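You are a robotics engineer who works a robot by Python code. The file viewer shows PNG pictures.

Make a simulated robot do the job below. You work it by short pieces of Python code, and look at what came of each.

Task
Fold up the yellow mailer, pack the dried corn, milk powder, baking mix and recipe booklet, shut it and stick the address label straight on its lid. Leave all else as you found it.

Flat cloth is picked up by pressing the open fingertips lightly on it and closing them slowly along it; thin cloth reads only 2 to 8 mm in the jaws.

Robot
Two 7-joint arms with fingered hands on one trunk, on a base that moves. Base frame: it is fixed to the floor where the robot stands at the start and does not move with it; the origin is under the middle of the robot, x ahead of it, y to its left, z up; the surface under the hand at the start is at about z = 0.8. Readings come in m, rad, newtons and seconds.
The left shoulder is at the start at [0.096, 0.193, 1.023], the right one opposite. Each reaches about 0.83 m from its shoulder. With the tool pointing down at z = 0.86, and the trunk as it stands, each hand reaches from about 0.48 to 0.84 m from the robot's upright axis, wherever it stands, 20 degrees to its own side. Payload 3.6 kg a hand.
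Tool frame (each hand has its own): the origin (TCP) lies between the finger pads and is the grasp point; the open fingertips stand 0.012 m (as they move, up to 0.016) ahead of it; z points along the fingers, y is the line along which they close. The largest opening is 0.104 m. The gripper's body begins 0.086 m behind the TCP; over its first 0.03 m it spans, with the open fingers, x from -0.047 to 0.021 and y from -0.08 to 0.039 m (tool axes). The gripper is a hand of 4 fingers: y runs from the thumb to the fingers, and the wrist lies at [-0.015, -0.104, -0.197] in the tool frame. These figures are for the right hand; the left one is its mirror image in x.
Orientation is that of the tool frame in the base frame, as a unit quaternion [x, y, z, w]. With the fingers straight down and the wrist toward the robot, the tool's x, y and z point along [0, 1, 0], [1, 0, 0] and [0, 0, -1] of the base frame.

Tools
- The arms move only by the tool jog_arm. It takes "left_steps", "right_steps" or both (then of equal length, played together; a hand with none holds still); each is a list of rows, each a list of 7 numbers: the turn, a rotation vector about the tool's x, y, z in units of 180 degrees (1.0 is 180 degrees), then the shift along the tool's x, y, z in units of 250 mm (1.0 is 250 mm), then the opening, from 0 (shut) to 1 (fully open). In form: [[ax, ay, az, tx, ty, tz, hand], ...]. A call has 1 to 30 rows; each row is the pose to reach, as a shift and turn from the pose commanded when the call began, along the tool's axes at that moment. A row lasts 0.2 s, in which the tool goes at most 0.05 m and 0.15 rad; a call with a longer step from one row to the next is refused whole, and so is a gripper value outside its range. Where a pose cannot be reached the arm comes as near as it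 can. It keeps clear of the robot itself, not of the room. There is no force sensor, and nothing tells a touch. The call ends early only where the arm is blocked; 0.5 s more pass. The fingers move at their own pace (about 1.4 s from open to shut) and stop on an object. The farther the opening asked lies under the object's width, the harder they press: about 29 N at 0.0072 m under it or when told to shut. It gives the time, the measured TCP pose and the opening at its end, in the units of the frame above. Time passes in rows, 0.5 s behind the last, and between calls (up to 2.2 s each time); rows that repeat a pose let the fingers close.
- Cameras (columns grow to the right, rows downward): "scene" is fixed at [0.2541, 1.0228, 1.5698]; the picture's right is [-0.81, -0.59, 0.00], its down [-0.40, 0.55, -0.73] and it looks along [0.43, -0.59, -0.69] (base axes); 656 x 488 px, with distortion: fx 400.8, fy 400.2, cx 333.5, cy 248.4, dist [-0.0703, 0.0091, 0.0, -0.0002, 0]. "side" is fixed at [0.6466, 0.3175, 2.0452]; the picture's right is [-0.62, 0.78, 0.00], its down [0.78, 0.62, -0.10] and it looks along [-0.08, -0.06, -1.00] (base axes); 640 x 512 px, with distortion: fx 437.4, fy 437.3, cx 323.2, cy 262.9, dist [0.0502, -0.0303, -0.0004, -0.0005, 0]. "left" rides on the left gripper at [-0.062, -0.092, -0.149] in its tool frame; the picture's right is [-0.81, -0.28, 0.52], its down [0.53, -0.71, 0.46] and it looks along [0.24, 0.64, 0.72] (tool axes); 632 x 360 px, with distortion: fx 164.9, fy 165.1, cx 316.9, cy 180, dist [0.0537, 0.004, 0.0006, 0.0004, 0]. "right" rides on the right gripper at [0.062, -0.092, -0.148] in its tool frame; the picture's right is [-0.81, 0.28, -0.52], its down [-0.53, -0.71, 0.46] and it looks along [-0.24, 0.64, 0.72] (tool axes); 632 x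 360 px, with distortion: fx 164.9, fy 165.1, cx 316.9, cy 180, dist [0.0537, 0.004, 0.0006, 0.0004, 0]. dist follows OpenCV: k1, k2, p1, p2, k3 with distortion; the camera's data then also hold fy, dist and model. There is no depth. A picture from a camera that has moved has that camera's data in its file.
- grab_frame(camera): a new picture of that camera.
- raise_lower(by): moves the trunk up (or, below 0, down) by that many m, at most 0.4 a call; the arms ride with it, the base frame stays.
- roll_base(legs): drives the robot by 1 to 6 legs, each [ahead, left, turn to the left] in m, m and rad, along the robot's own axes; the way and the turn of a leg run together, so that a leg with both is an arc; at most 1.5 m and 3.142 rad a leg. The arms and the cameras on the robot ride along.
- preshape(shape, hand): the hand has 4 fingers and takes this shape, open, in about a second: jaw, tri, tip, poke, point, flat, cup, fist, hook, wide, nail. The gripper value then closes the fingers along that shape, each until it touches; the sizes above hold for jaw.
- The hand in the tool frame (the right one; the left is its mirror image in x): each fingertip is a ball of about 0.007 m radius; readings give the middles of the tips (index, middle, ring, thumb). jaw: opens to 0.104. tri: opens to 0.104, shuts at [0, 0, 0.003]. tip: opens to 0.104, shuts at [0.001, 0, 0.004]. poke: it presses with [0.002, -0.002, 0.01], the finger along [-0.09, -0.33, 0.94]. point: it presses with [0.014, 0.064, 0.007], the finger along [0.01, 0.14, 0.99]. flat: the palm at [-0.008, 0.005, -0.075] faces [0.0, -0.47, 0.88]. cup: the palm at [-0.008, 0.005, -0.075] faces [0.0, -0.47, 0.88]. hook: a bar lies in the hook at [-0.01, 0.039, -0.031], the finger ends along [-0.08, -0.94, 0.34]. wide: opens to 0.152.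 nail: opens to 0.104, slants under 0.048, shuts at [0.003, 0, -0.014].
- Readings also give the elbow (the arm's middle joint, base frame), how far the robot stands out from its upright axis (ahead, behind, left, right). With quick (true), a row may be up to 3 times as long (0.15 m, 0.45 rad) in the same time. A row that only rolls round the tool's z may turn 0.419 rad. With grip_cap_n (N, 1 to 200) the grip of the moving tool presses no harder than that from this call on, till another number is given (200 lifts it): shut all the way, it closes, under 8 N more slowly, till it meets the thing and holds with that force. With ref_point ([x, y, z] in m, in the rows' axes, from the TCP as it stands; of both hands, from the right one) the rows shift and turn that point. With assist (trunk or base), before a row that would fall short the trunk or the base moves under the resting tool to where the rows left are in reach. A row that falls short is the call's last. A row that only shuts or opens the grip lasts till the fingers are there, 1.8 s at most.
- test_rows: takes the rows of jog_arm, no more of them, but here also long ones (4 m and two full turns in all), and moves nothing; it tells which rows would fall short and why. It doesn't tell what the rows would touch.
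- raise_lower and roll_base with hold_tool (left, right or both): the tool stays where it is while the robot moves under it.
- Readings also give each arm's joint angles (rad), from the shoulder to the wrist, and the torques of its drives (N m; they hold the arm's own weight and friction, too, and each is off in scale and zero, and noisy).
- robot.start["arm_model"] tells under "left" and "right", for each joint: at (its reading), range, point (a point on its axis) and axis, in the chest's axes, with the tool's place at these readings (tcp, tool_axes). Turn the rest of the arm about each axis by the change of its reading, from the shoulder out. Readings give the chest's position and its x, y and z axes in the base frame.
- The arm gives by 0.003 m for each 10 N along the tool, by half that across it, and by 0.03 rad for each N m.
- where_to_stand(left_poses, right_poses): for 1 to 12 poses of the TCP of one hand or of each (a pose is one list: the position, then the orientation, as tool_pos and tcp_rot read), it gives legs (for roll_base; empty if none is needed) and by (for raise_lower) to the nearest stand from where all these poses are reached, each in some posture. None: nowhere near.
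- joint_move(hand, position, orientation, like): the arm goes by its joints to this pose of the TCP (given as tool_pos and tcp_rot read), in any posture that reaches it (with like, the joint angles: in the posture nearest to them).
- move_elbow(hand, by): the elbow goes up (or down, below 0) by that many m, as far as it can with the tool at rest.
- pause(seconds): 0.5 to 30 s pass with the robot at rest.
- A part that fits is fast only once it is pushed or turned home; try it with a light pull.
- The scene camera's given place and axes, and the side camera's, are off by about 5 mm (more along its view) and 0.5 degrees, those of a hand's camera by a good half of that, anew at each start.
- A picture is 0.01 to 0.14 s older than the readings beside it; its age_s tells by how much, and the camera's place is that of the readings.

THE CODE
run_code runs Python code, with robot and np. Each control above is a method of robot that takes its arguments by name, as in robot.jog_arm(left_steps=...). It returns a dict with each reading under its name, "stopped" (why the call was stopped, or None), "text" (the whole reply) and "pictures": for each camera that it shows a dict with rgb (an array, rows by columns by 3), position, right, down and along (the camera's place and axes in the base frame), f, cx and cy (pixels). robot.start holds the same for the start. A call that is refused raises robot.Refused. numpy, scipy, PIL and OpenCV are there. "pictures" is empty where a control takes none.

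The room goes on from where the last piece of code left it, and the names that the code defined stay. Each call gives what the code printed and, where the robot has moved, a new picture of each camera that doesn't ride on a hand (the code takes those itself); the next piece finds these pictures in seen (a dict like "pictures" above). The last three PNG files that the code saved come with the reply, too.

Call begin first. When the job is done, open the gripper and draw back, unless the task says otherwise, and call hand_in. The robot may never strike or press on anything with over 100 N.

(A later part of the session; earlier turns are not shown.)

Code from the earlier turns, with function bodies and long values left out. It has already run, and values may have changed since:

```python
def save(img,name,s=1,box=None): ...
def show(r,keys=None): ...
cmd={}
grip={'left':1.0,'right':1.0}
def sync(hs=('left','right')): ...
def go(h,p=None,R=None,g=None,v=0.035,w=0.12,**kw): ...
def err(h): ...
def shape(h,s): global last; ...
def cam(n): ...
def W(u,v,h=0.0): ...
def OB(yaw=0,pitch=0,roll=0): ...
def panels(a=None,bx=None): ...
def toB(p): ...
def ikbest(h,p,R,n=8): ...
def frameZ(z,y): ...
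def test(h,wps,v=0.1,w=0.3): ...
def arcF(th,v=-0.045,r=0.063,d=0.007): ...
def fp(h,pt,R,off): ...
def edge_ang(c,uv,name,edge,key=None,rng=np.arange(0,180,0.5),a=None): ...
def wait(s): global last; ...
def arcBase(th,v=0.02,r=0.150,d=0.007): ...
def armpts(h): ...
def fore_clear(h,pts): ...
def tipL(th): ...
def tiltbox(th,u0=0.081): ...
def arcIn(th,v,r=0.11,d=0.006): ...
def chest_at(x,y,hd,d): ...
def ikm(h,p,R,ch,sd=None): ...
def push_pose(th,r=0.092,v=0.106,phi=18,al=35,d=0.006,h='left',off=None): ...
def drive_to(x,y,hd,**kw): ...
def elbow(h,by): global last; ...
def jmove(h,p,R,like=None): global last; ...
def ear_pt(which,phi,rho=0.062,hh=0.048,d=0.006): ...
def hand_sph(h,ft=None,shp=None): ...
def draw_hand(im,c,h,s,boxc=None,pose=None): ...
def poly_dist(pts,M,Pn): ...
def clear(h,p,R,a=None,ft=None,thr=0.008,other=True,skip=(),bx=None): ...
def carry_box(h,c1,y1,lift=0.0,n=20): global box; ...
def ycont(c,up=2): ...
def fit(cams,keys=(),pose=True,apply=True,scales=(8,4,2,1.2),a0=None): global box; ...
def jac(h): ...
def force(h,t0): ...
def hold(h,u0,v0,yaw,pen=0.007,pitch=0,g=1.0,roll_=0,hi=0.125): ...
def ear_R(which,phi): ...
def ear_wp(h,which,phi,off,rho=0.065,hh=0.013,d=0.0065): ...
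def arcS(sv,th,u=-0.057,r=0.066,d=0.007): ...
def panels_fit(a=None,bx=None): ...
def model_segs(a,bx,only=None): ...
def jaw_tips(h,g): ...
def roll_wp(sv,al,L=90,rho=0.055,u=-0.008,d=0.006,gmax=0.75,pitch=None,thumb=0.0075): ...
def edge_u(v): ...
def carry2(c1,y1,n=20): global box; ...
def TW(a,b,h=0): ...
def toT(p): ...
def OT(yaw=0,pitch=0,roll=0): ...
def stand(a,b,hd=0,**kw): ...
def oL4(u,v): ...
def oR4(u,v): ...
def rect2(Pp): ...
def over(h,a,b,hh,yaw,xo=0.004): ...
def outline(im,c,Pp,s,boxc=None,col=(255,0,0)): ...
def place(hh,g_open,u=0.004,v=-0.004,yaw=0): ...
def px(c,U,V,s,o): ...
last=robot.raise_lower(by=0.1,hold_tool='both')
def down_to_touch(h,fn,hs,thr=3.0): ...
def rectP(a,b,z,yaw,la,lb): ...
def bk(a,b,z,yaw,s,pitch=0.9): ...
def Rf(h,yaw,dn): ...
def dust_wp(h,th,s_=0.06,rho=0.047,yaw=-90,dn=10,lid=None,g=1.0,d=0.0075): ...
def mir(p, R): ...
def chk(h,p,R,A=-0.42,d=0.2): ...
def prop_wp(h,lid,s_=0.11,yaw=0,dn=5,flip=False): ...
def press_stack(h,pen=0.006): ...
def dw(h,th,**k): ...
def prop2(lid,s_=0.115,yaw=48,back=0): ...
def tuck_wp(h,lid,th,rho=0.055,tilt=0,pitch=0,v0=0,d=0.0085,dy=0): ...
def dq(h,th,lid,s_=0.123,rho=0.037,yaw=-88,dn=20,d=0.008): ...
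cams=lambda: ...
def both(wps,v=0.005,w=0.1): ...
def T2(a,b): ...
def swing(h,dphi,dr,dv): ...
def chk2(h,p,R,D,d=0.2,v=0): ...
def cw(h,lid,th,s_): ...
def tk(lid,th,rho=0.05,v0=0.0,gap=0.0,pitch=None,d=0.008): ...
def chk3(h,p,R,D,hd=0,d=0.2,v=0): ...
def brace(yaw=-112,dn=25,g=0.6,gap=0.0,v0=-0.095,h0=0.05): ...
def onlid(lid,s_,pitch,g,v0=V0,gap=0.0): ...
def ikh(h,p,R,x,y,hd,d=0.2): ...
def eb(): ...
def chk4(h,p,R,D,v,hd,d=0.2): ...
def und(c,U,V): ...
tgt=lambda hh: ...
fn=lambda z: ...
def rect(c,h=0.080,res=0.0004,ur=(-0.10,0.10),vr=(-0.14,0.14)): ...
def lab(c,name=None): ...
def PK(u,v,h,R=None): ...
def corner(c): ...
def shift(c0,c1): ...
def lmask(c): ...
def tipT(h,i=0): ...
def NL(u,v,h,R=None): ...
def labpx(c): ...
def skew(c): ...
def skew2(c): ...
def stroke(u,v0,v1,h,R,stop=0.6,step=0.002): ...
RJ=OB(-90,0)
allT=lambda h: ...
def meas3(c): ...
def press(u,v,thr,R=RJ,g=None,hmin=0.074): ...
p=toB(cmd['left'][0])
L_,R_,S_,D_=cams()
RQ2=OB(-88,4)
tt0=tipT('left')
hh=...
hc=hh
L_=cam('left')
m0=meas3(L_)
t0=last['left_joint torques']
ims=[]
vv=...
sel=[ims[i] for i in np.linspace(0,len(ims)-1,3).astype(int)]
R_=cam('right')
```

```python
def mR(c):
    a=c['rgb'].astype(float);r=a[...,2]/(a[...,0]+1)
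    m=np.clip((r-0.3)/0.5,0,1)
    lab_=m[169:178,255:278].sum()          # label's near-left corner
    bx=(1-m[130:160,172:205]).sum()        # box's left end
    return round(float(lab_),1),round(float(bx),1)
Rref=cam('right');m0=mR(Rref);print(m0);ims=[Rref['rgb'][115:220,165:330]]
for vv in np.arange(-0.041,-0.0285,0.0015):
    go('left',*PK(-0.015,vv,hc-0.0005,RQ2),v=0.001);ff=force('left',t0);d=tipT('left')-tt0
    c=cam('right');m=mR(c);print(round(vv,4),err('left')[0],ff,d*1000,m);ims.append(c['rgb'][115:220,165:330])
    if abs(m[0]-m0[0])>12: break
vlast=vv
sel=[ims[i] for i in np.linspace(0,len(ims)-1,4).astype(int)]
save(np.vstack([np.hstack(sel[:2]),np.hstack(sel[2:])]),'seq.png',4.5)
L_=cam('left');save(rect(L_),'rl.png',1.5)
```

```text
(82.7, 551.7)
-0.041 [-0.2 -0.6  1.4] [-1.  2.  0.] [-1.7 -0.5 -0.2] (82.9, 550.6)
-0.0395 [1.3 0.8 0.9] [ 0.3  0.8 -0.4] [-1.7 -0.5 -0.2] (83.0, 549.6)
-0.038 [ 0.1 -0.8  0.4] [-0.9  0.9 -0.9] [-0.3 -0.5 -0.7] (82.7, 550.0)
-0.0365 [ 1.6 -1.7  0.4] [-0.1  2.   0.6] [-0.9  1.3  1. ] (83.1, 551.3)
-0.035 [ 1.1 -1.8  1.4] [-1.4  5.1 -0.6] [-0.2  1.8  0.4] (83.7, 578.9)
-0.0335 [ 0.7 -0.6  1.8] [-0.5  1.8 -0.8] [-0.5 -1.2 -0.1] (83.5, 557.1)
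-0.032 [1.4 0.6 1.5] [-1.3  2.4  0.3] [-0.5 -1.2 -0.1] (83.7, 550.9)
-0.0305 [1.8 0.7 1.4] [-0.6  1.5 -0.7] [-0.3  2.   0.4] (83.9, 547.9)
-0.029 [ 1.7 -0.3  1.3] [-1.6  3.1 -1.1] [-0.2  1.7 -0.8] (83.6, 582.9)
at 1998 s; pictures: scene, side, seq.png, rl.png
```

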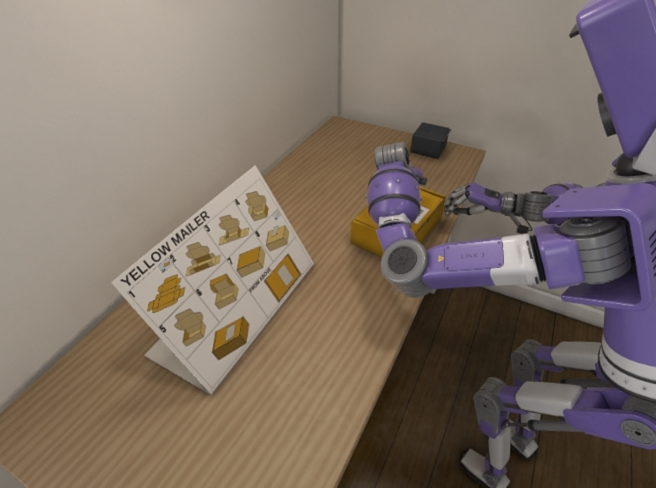

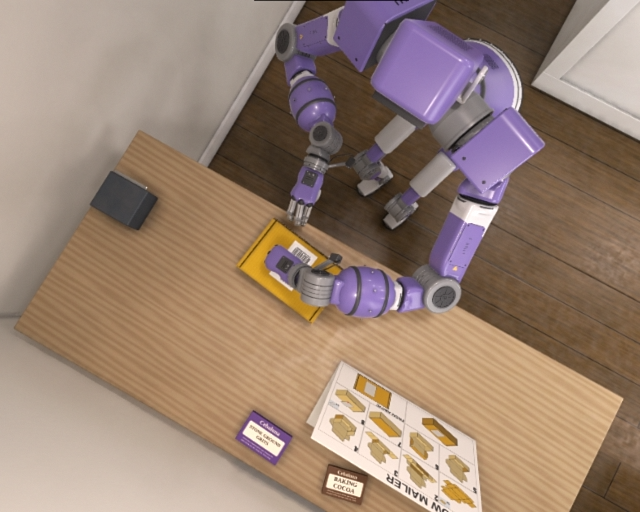

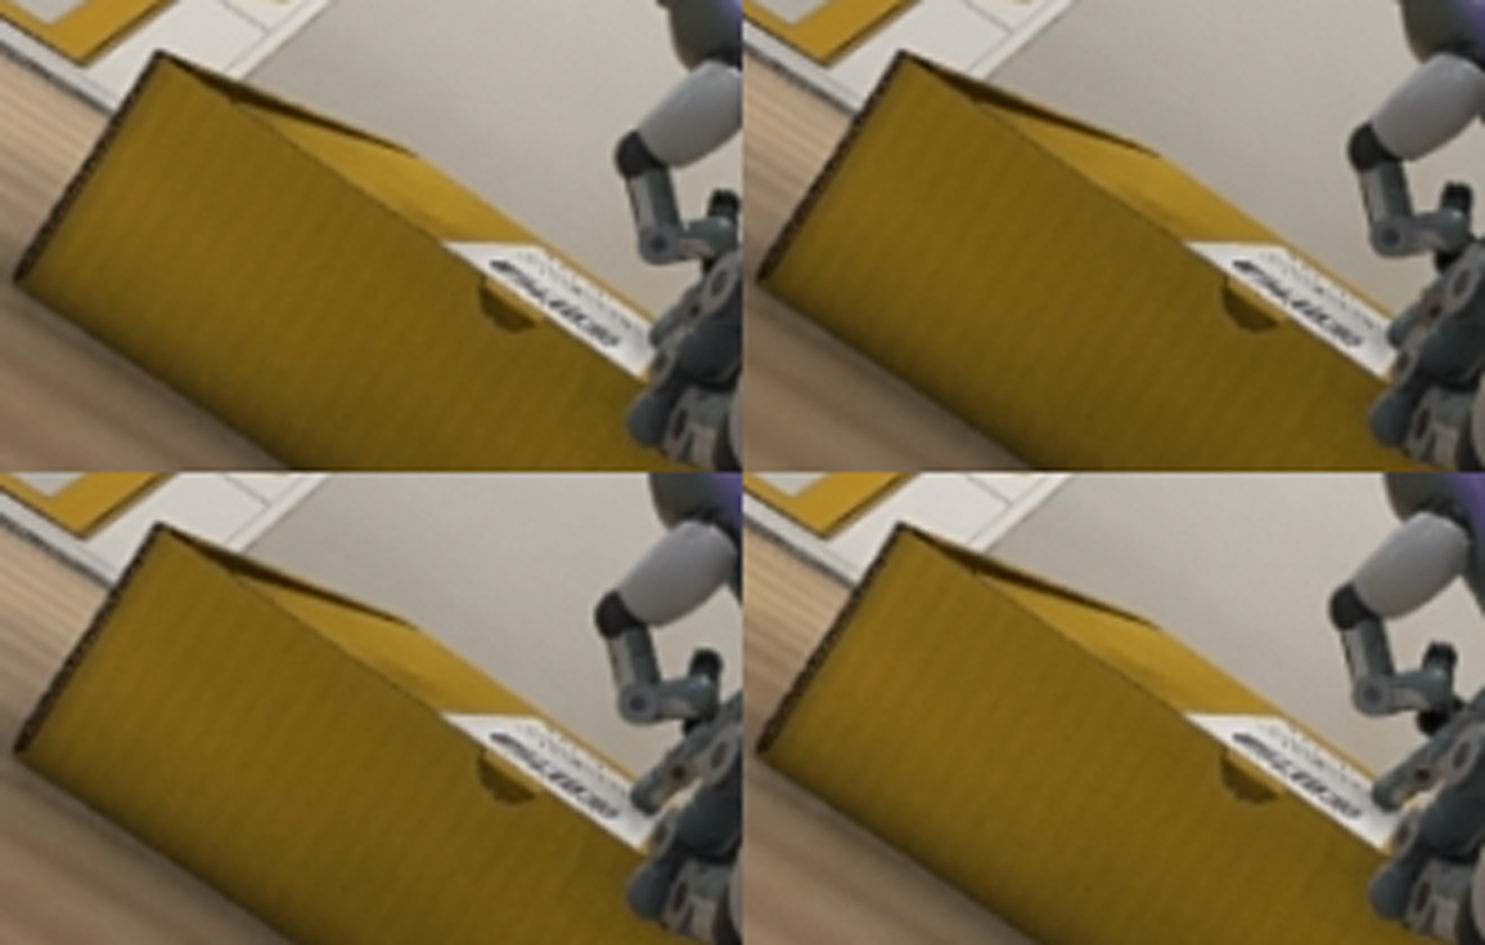

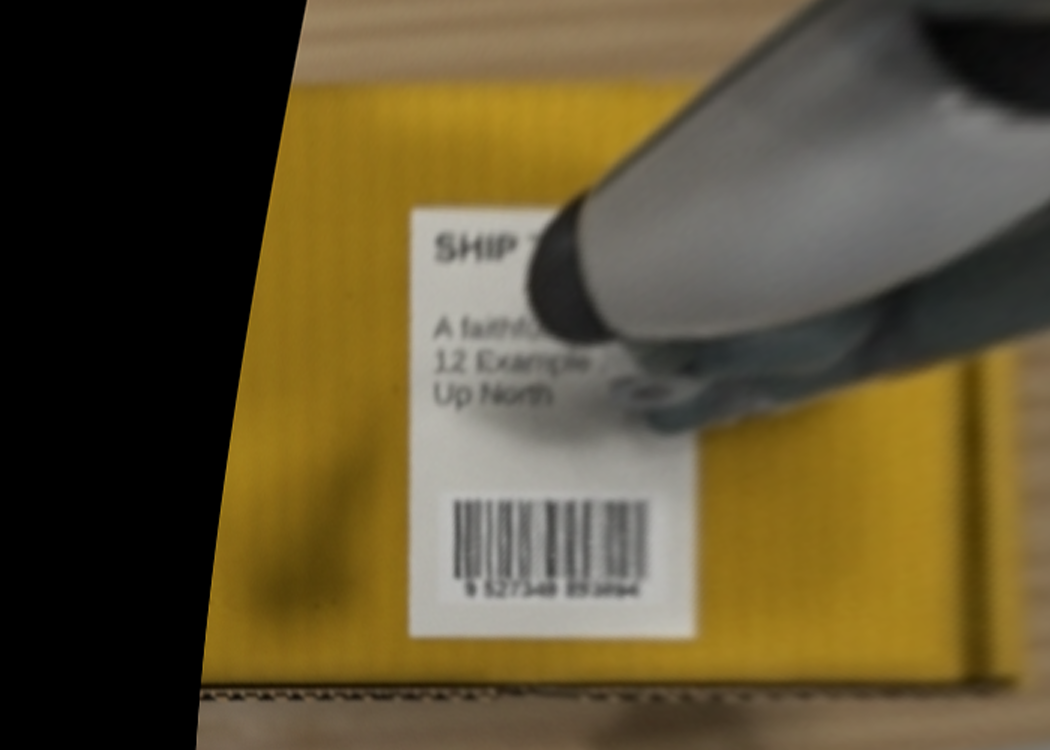

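```python
go('left',*PK(-0.015,-0.031,0.083,RQ2),v=0.003)
go('left',*PK(-0.015,-0.025,0.125,RQ2),v=0.015)
shape('left','jaw')
go('left',W(-0.018,-0.006,0.12),RJ,0.2,v=0.015);wait(1.0)
press(-0.018,-0.006,20,hmin=0.072)
press(0.027,-0.004,16,g=0.47)
press(-0.058,-0.004,16,hmin=0.071)
p=toB(cmd['left'][0]);go('left',W(p[0],p[1],0.115),RJ,v=0.006)
go('left',W(0.0,0.17,0.19),OB(-60,15),1.0,v=0.03)
L_,R_,S_,D_=cams()
print(lab(D_,'rs.png'));print(lab(L_))
save(L_['rgb'],'left.png',6,(315,80,495,260))
save(R_['rgb'],'right.png',5,(170,80,390,260))
```

```text
-0.018 -0.006 0.0755 [ 1.5  1.  12.7] [  0.7  -2.1 -20.8] [  2.2  -2.6 -20.1] [array([-0.0057, -0.0216,  0.0843]), array([-0.0168,  0.0129,  0.0856])]
0.027 -0.004 0.0783 [ 2.2 -0.4 11.5] [ -0.3  -2.8 -18.1] [  0.2  -1.6 -17.2] [array([ 0.0408, -0.037 ,  0.0859]), array([0.0289, 0.0291, 0.087 ])]
-0.058 -0.004 0.0773 [ 1.9 -1.2 10.2] [  0.7  -0.9 -19.1] [ -0.5  -2.6 -18.3] [array([-0.045 , -0.0365,  0.0834]), array([-0.0561,  0.027 ,  0.0838])]
{'u': -0.015, 'v': -0.0046, 'w': 0.0771, 'l': 0.1147, 'yaw': -0.45}
{'u': -0.0102, 'v': -0.0074, 'w': 0.0796, 'l': 0.1156, 'yaw': -0.0}
at 2038 s; pictures: scene, side, rs.png, left.png, right.png
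```

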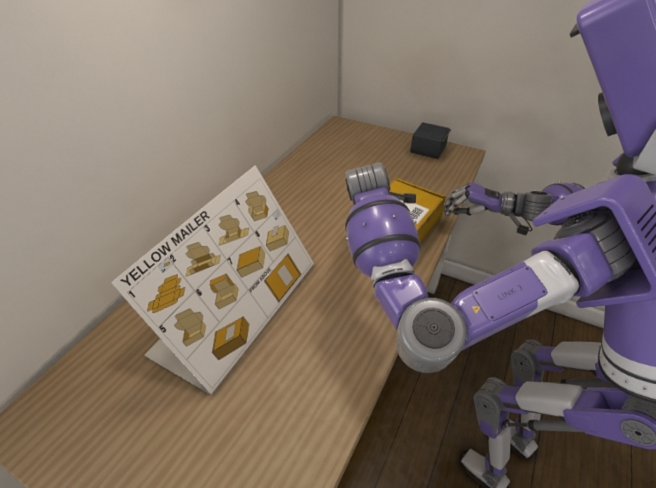

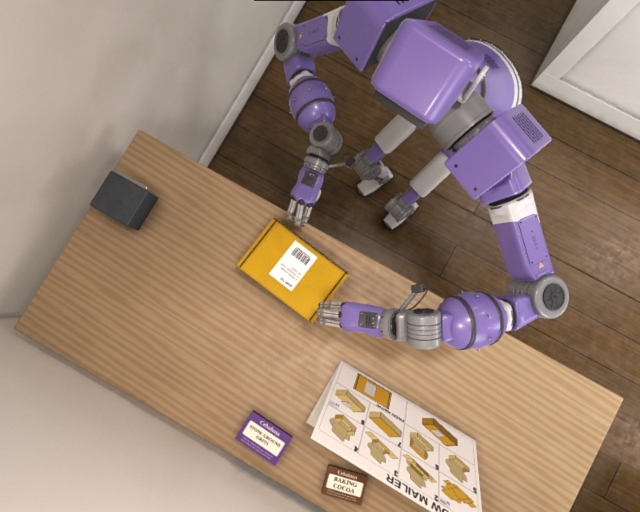

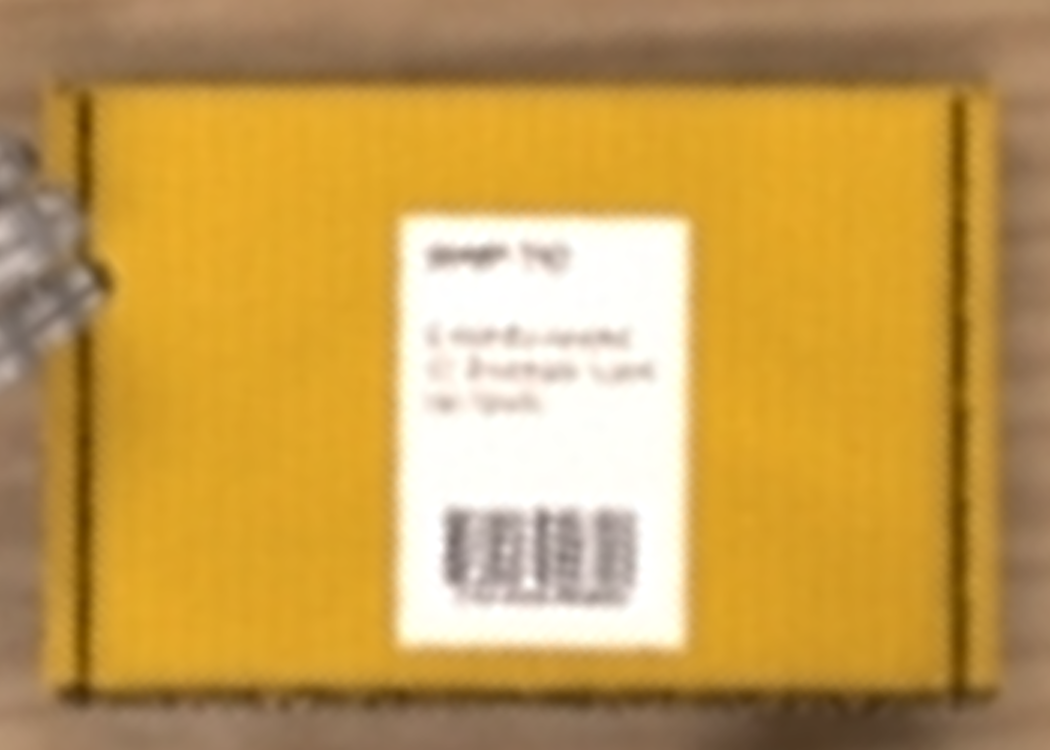

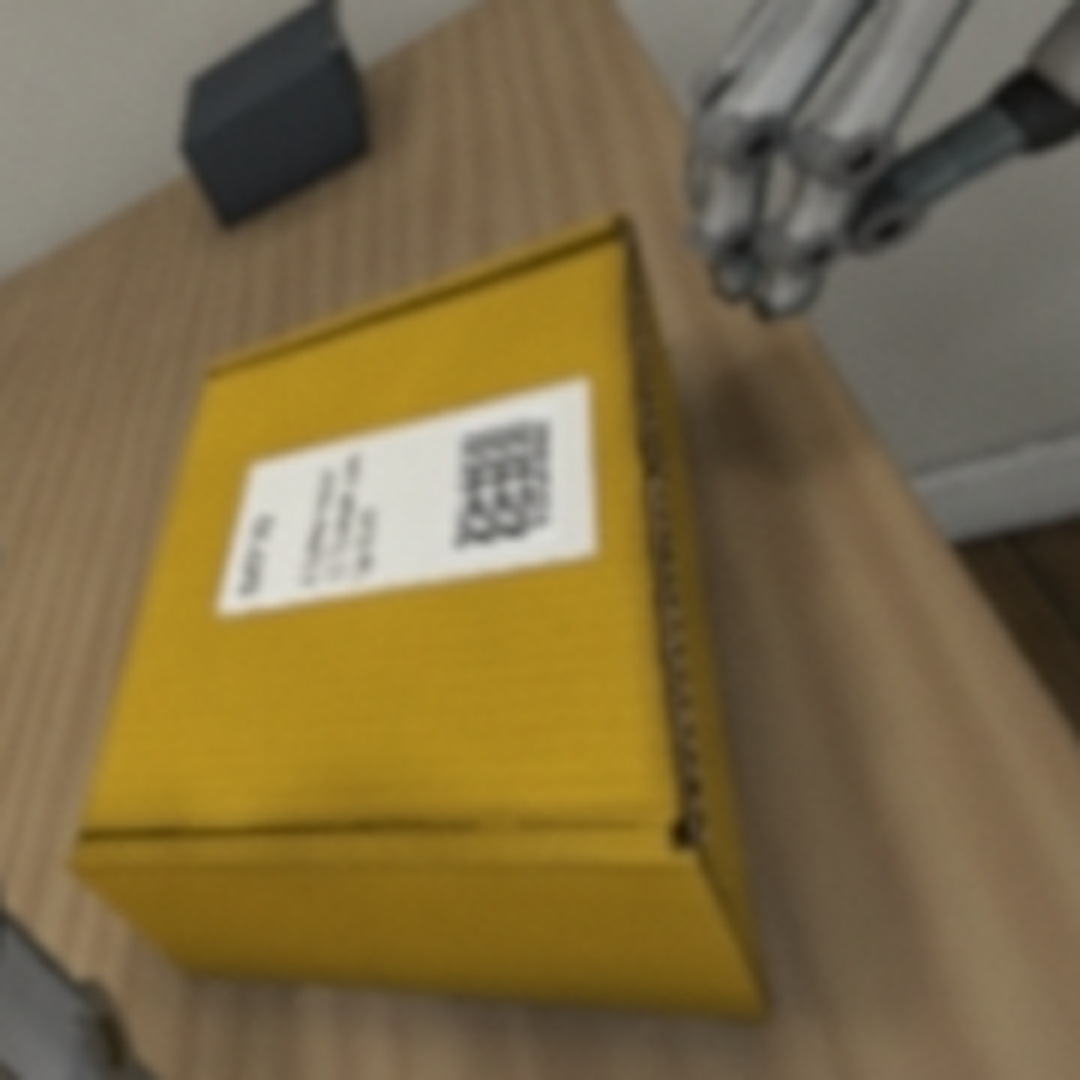

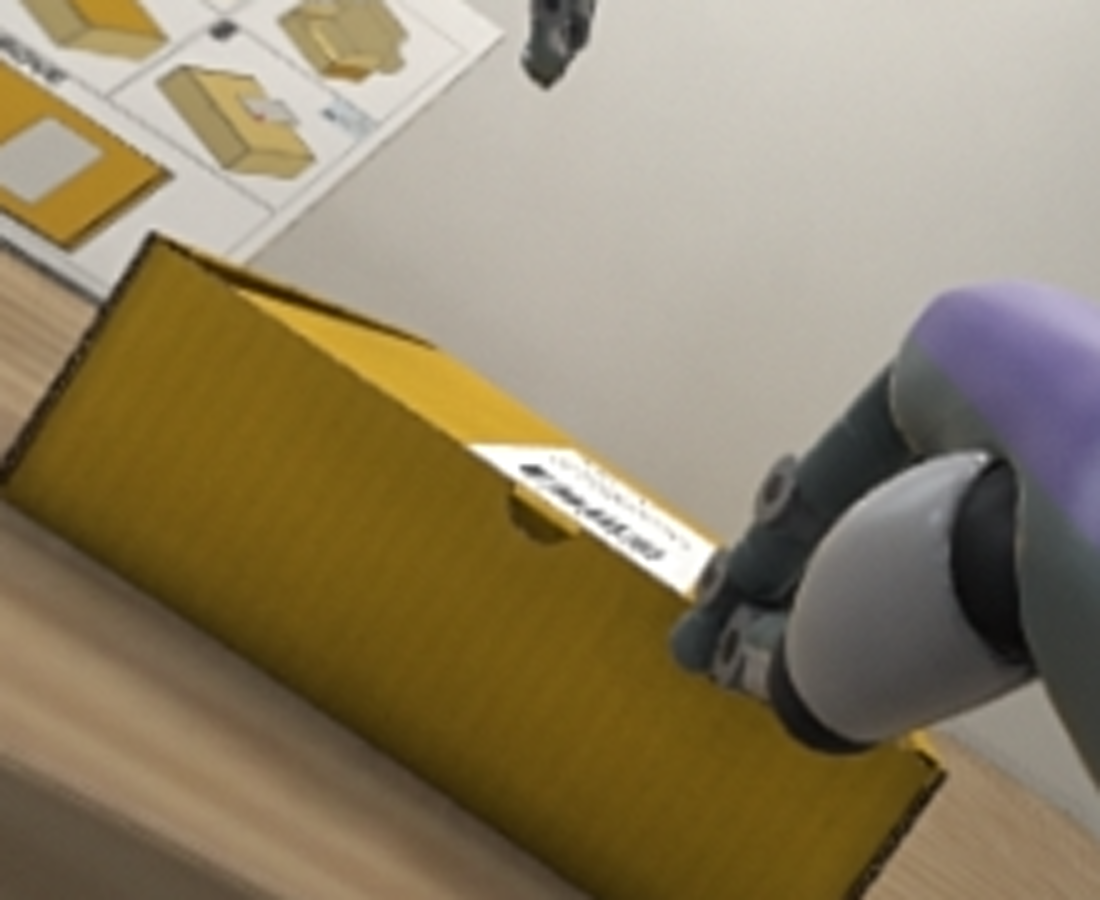

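```python
go('right',W(-0.125,-0.085,0.088),OB(18,42),0,v=0.01);print(err('right'))
last=robot.raise_lower(by=0.12);print(last['stopped']);wait(0.5);sync();show(last)
go('right',W(-0.09,-0.20,0.24),OB(25,35),1.0,v=0.025);print(err('right'))
go('left',W(-0.06,0.24,0.30),OB(-40,25),1.0,v=0.025);print(err('left'))
wait(5);show(last)
L_,R_,S_,D_=cams()
print(lab(D_))
st=robot.start['pictures']
save(np.hstack([st['side']['rgb'],D_['rgb']]),'cmp_side.png',1.3)
save(np.hstack([st['scene']['rgb'],S_['rgb']]),'cmp_scene.png',1.3)
save(S_['rgb'],'scene.png',7,(330,160,470,285))
```

```text
(array([ 1.2, -1.9,  0.2]), array([-0.2, -0.2,  0.1]))
None
left [0.625  0.3619 1.1147] [0.954 0.268 0.036 0.127] w 0.1018 q [ 1.01  1.05 -0.37  1.8   1.55 -1.17 -0.35] elb [0.34 0.64 1.16]
right [0.5047 0.1041 1.0124] [0.537 0.762 0.294 0.209] w 0.0002 q [ 0.5   0.64 -0.67  2.26  0.04 -0.64  0.6 ] elb [ 0.09 -0.15  1.02]
chest [0.0823, 0.2303, 1.2707] 17.4 trav [-0.489, 0.047] base [0.0616, 0.2348, -0.242] stop None
(array([-1.4, -1.2,  0.6]), array([0.3, 0.1, 0. ]))
(array([-0.8, -0.6,  1.1]), array([0.2, 0.1, 0.1]))
left [0.5604 0.4301 1.1062] [0.879 0.425 0.095 0.194] w 0.1018 q [-0.03  1.12  0.52  2.23  1.33 -0.87 -0.02] elb [0.2  0.7  1.14]
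right [ 0.5423 -0.0098  1.0459] [0.504 0.81  0.256 0.156] w 0.1015 q [ 1.01  1.07 -0.92  2.02  0.87 -0.37  0.33] elb [ 0.12 -0.25  1.15]
chest [0.083, 0.23, 1.2722] 17.1 trav [-0.489, 0.047] base [0.0616, 0.2348, -0.242] stop None
{'u': -0.015, 'v': -0.0046, 'w': 0.0771, 'l': 0.1147, 'yaw': -0.46}
at 2049 s; pictures: scene, side, cmp_side.png, cmp_scene.png, scene.png
```

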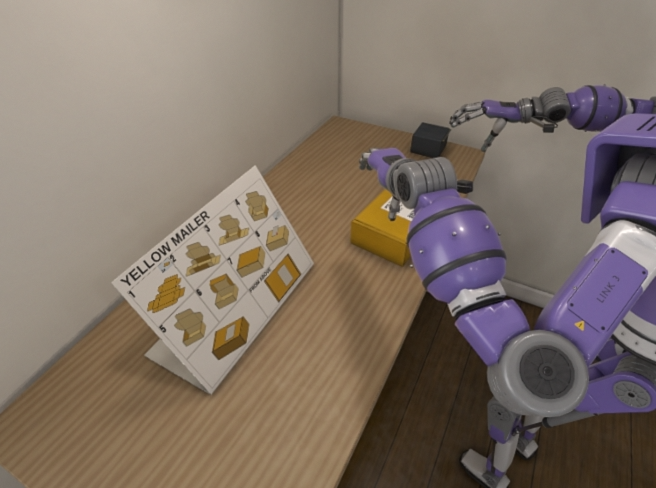

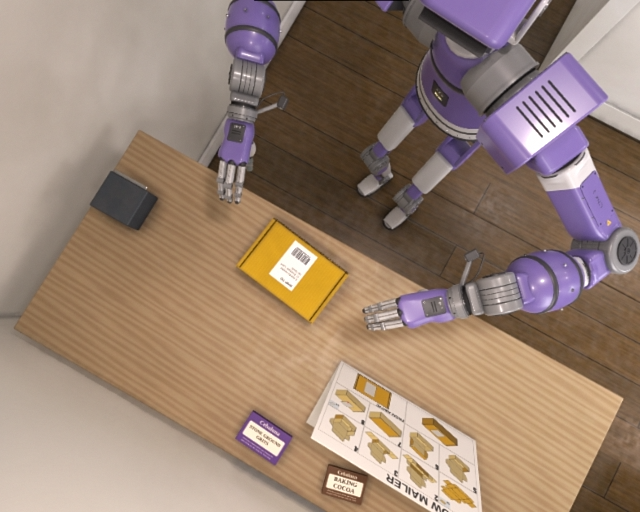

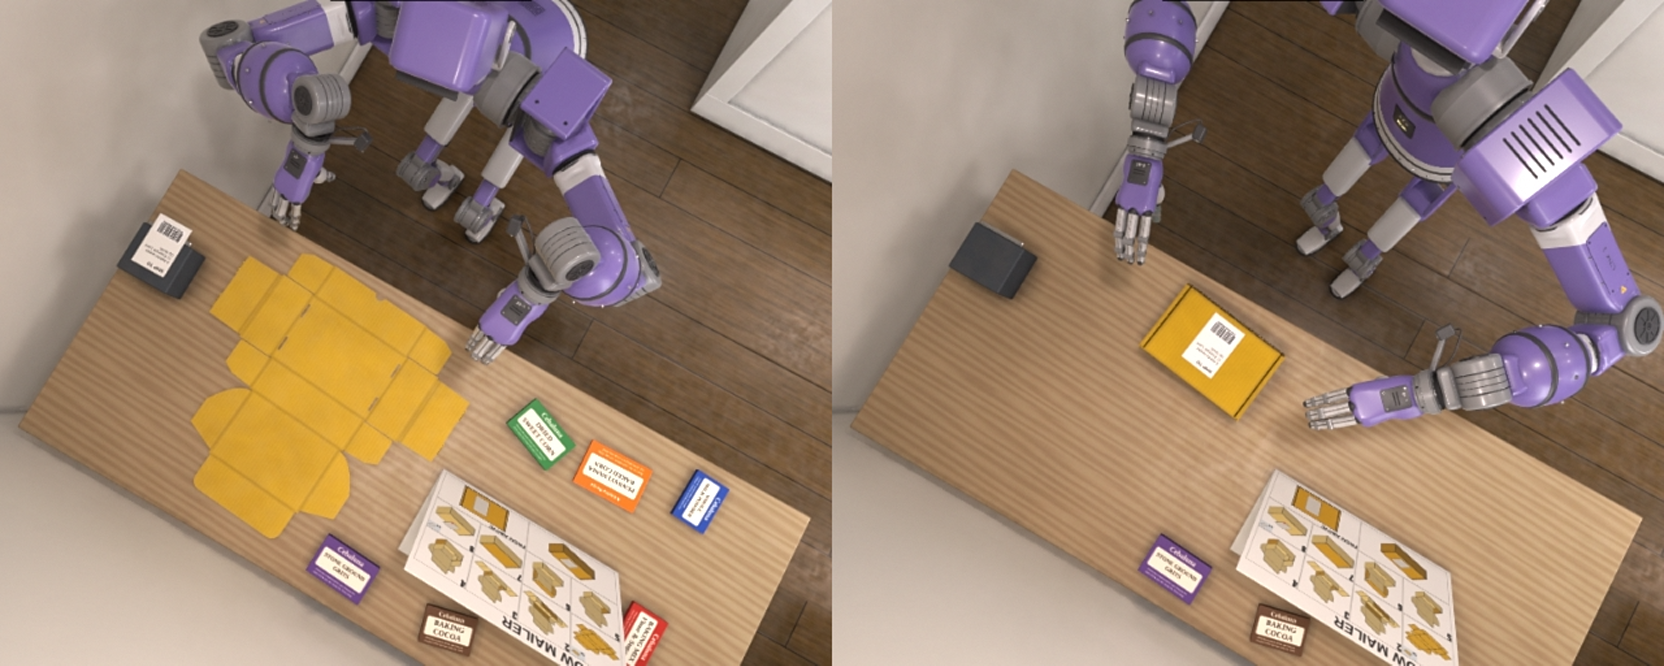

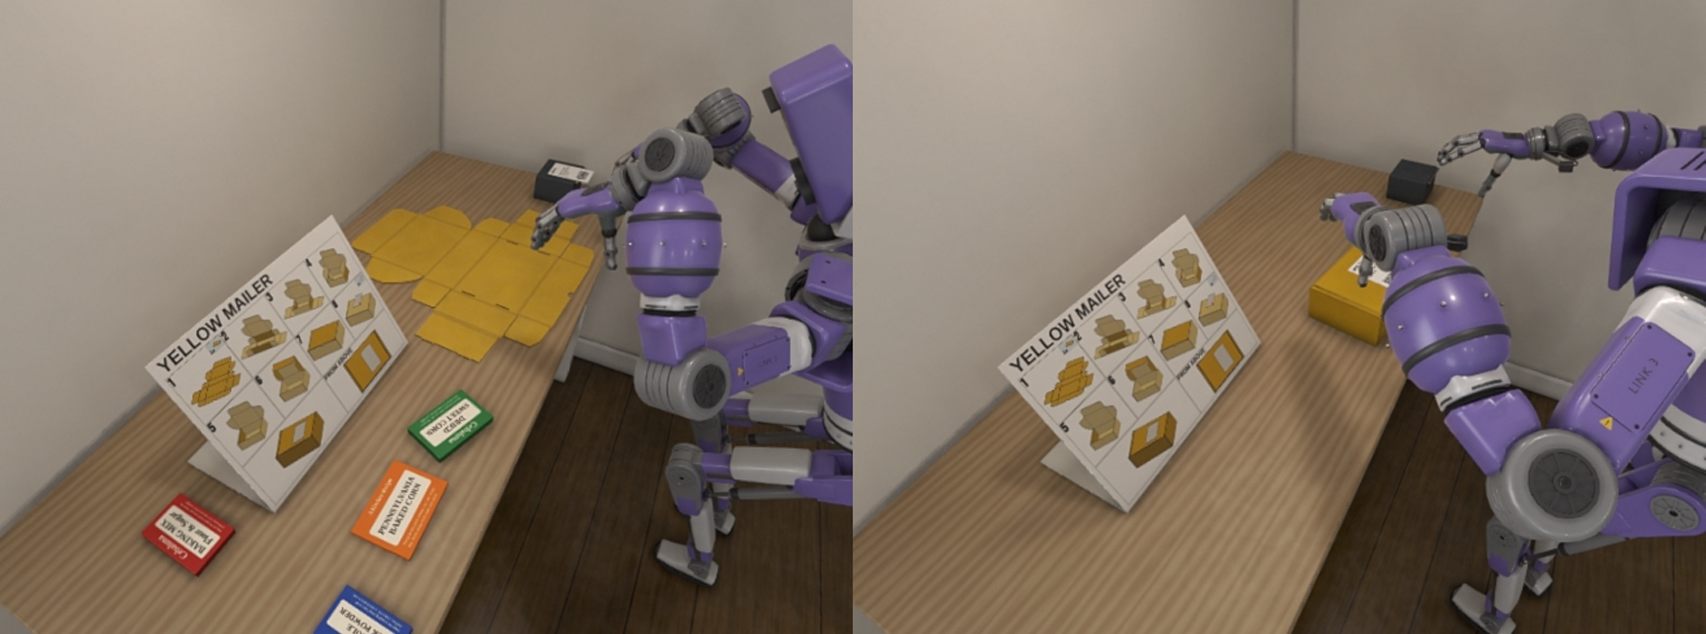

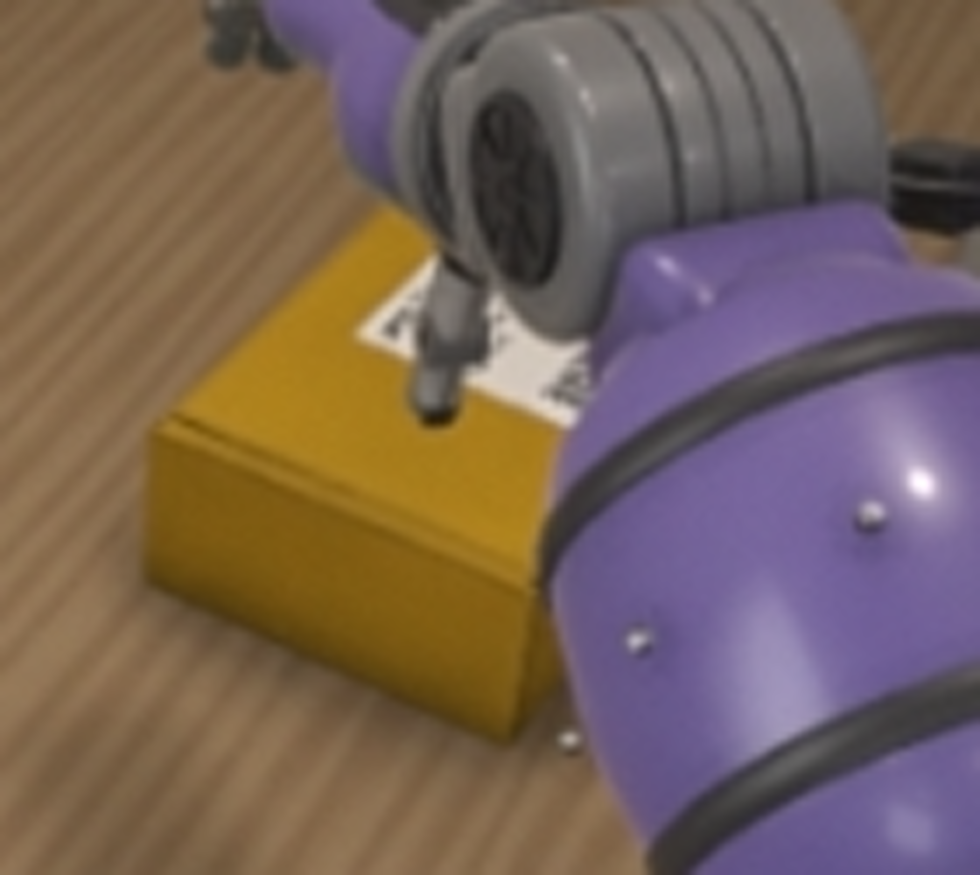

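Request:
hand_in()

```text
Handed in.
```

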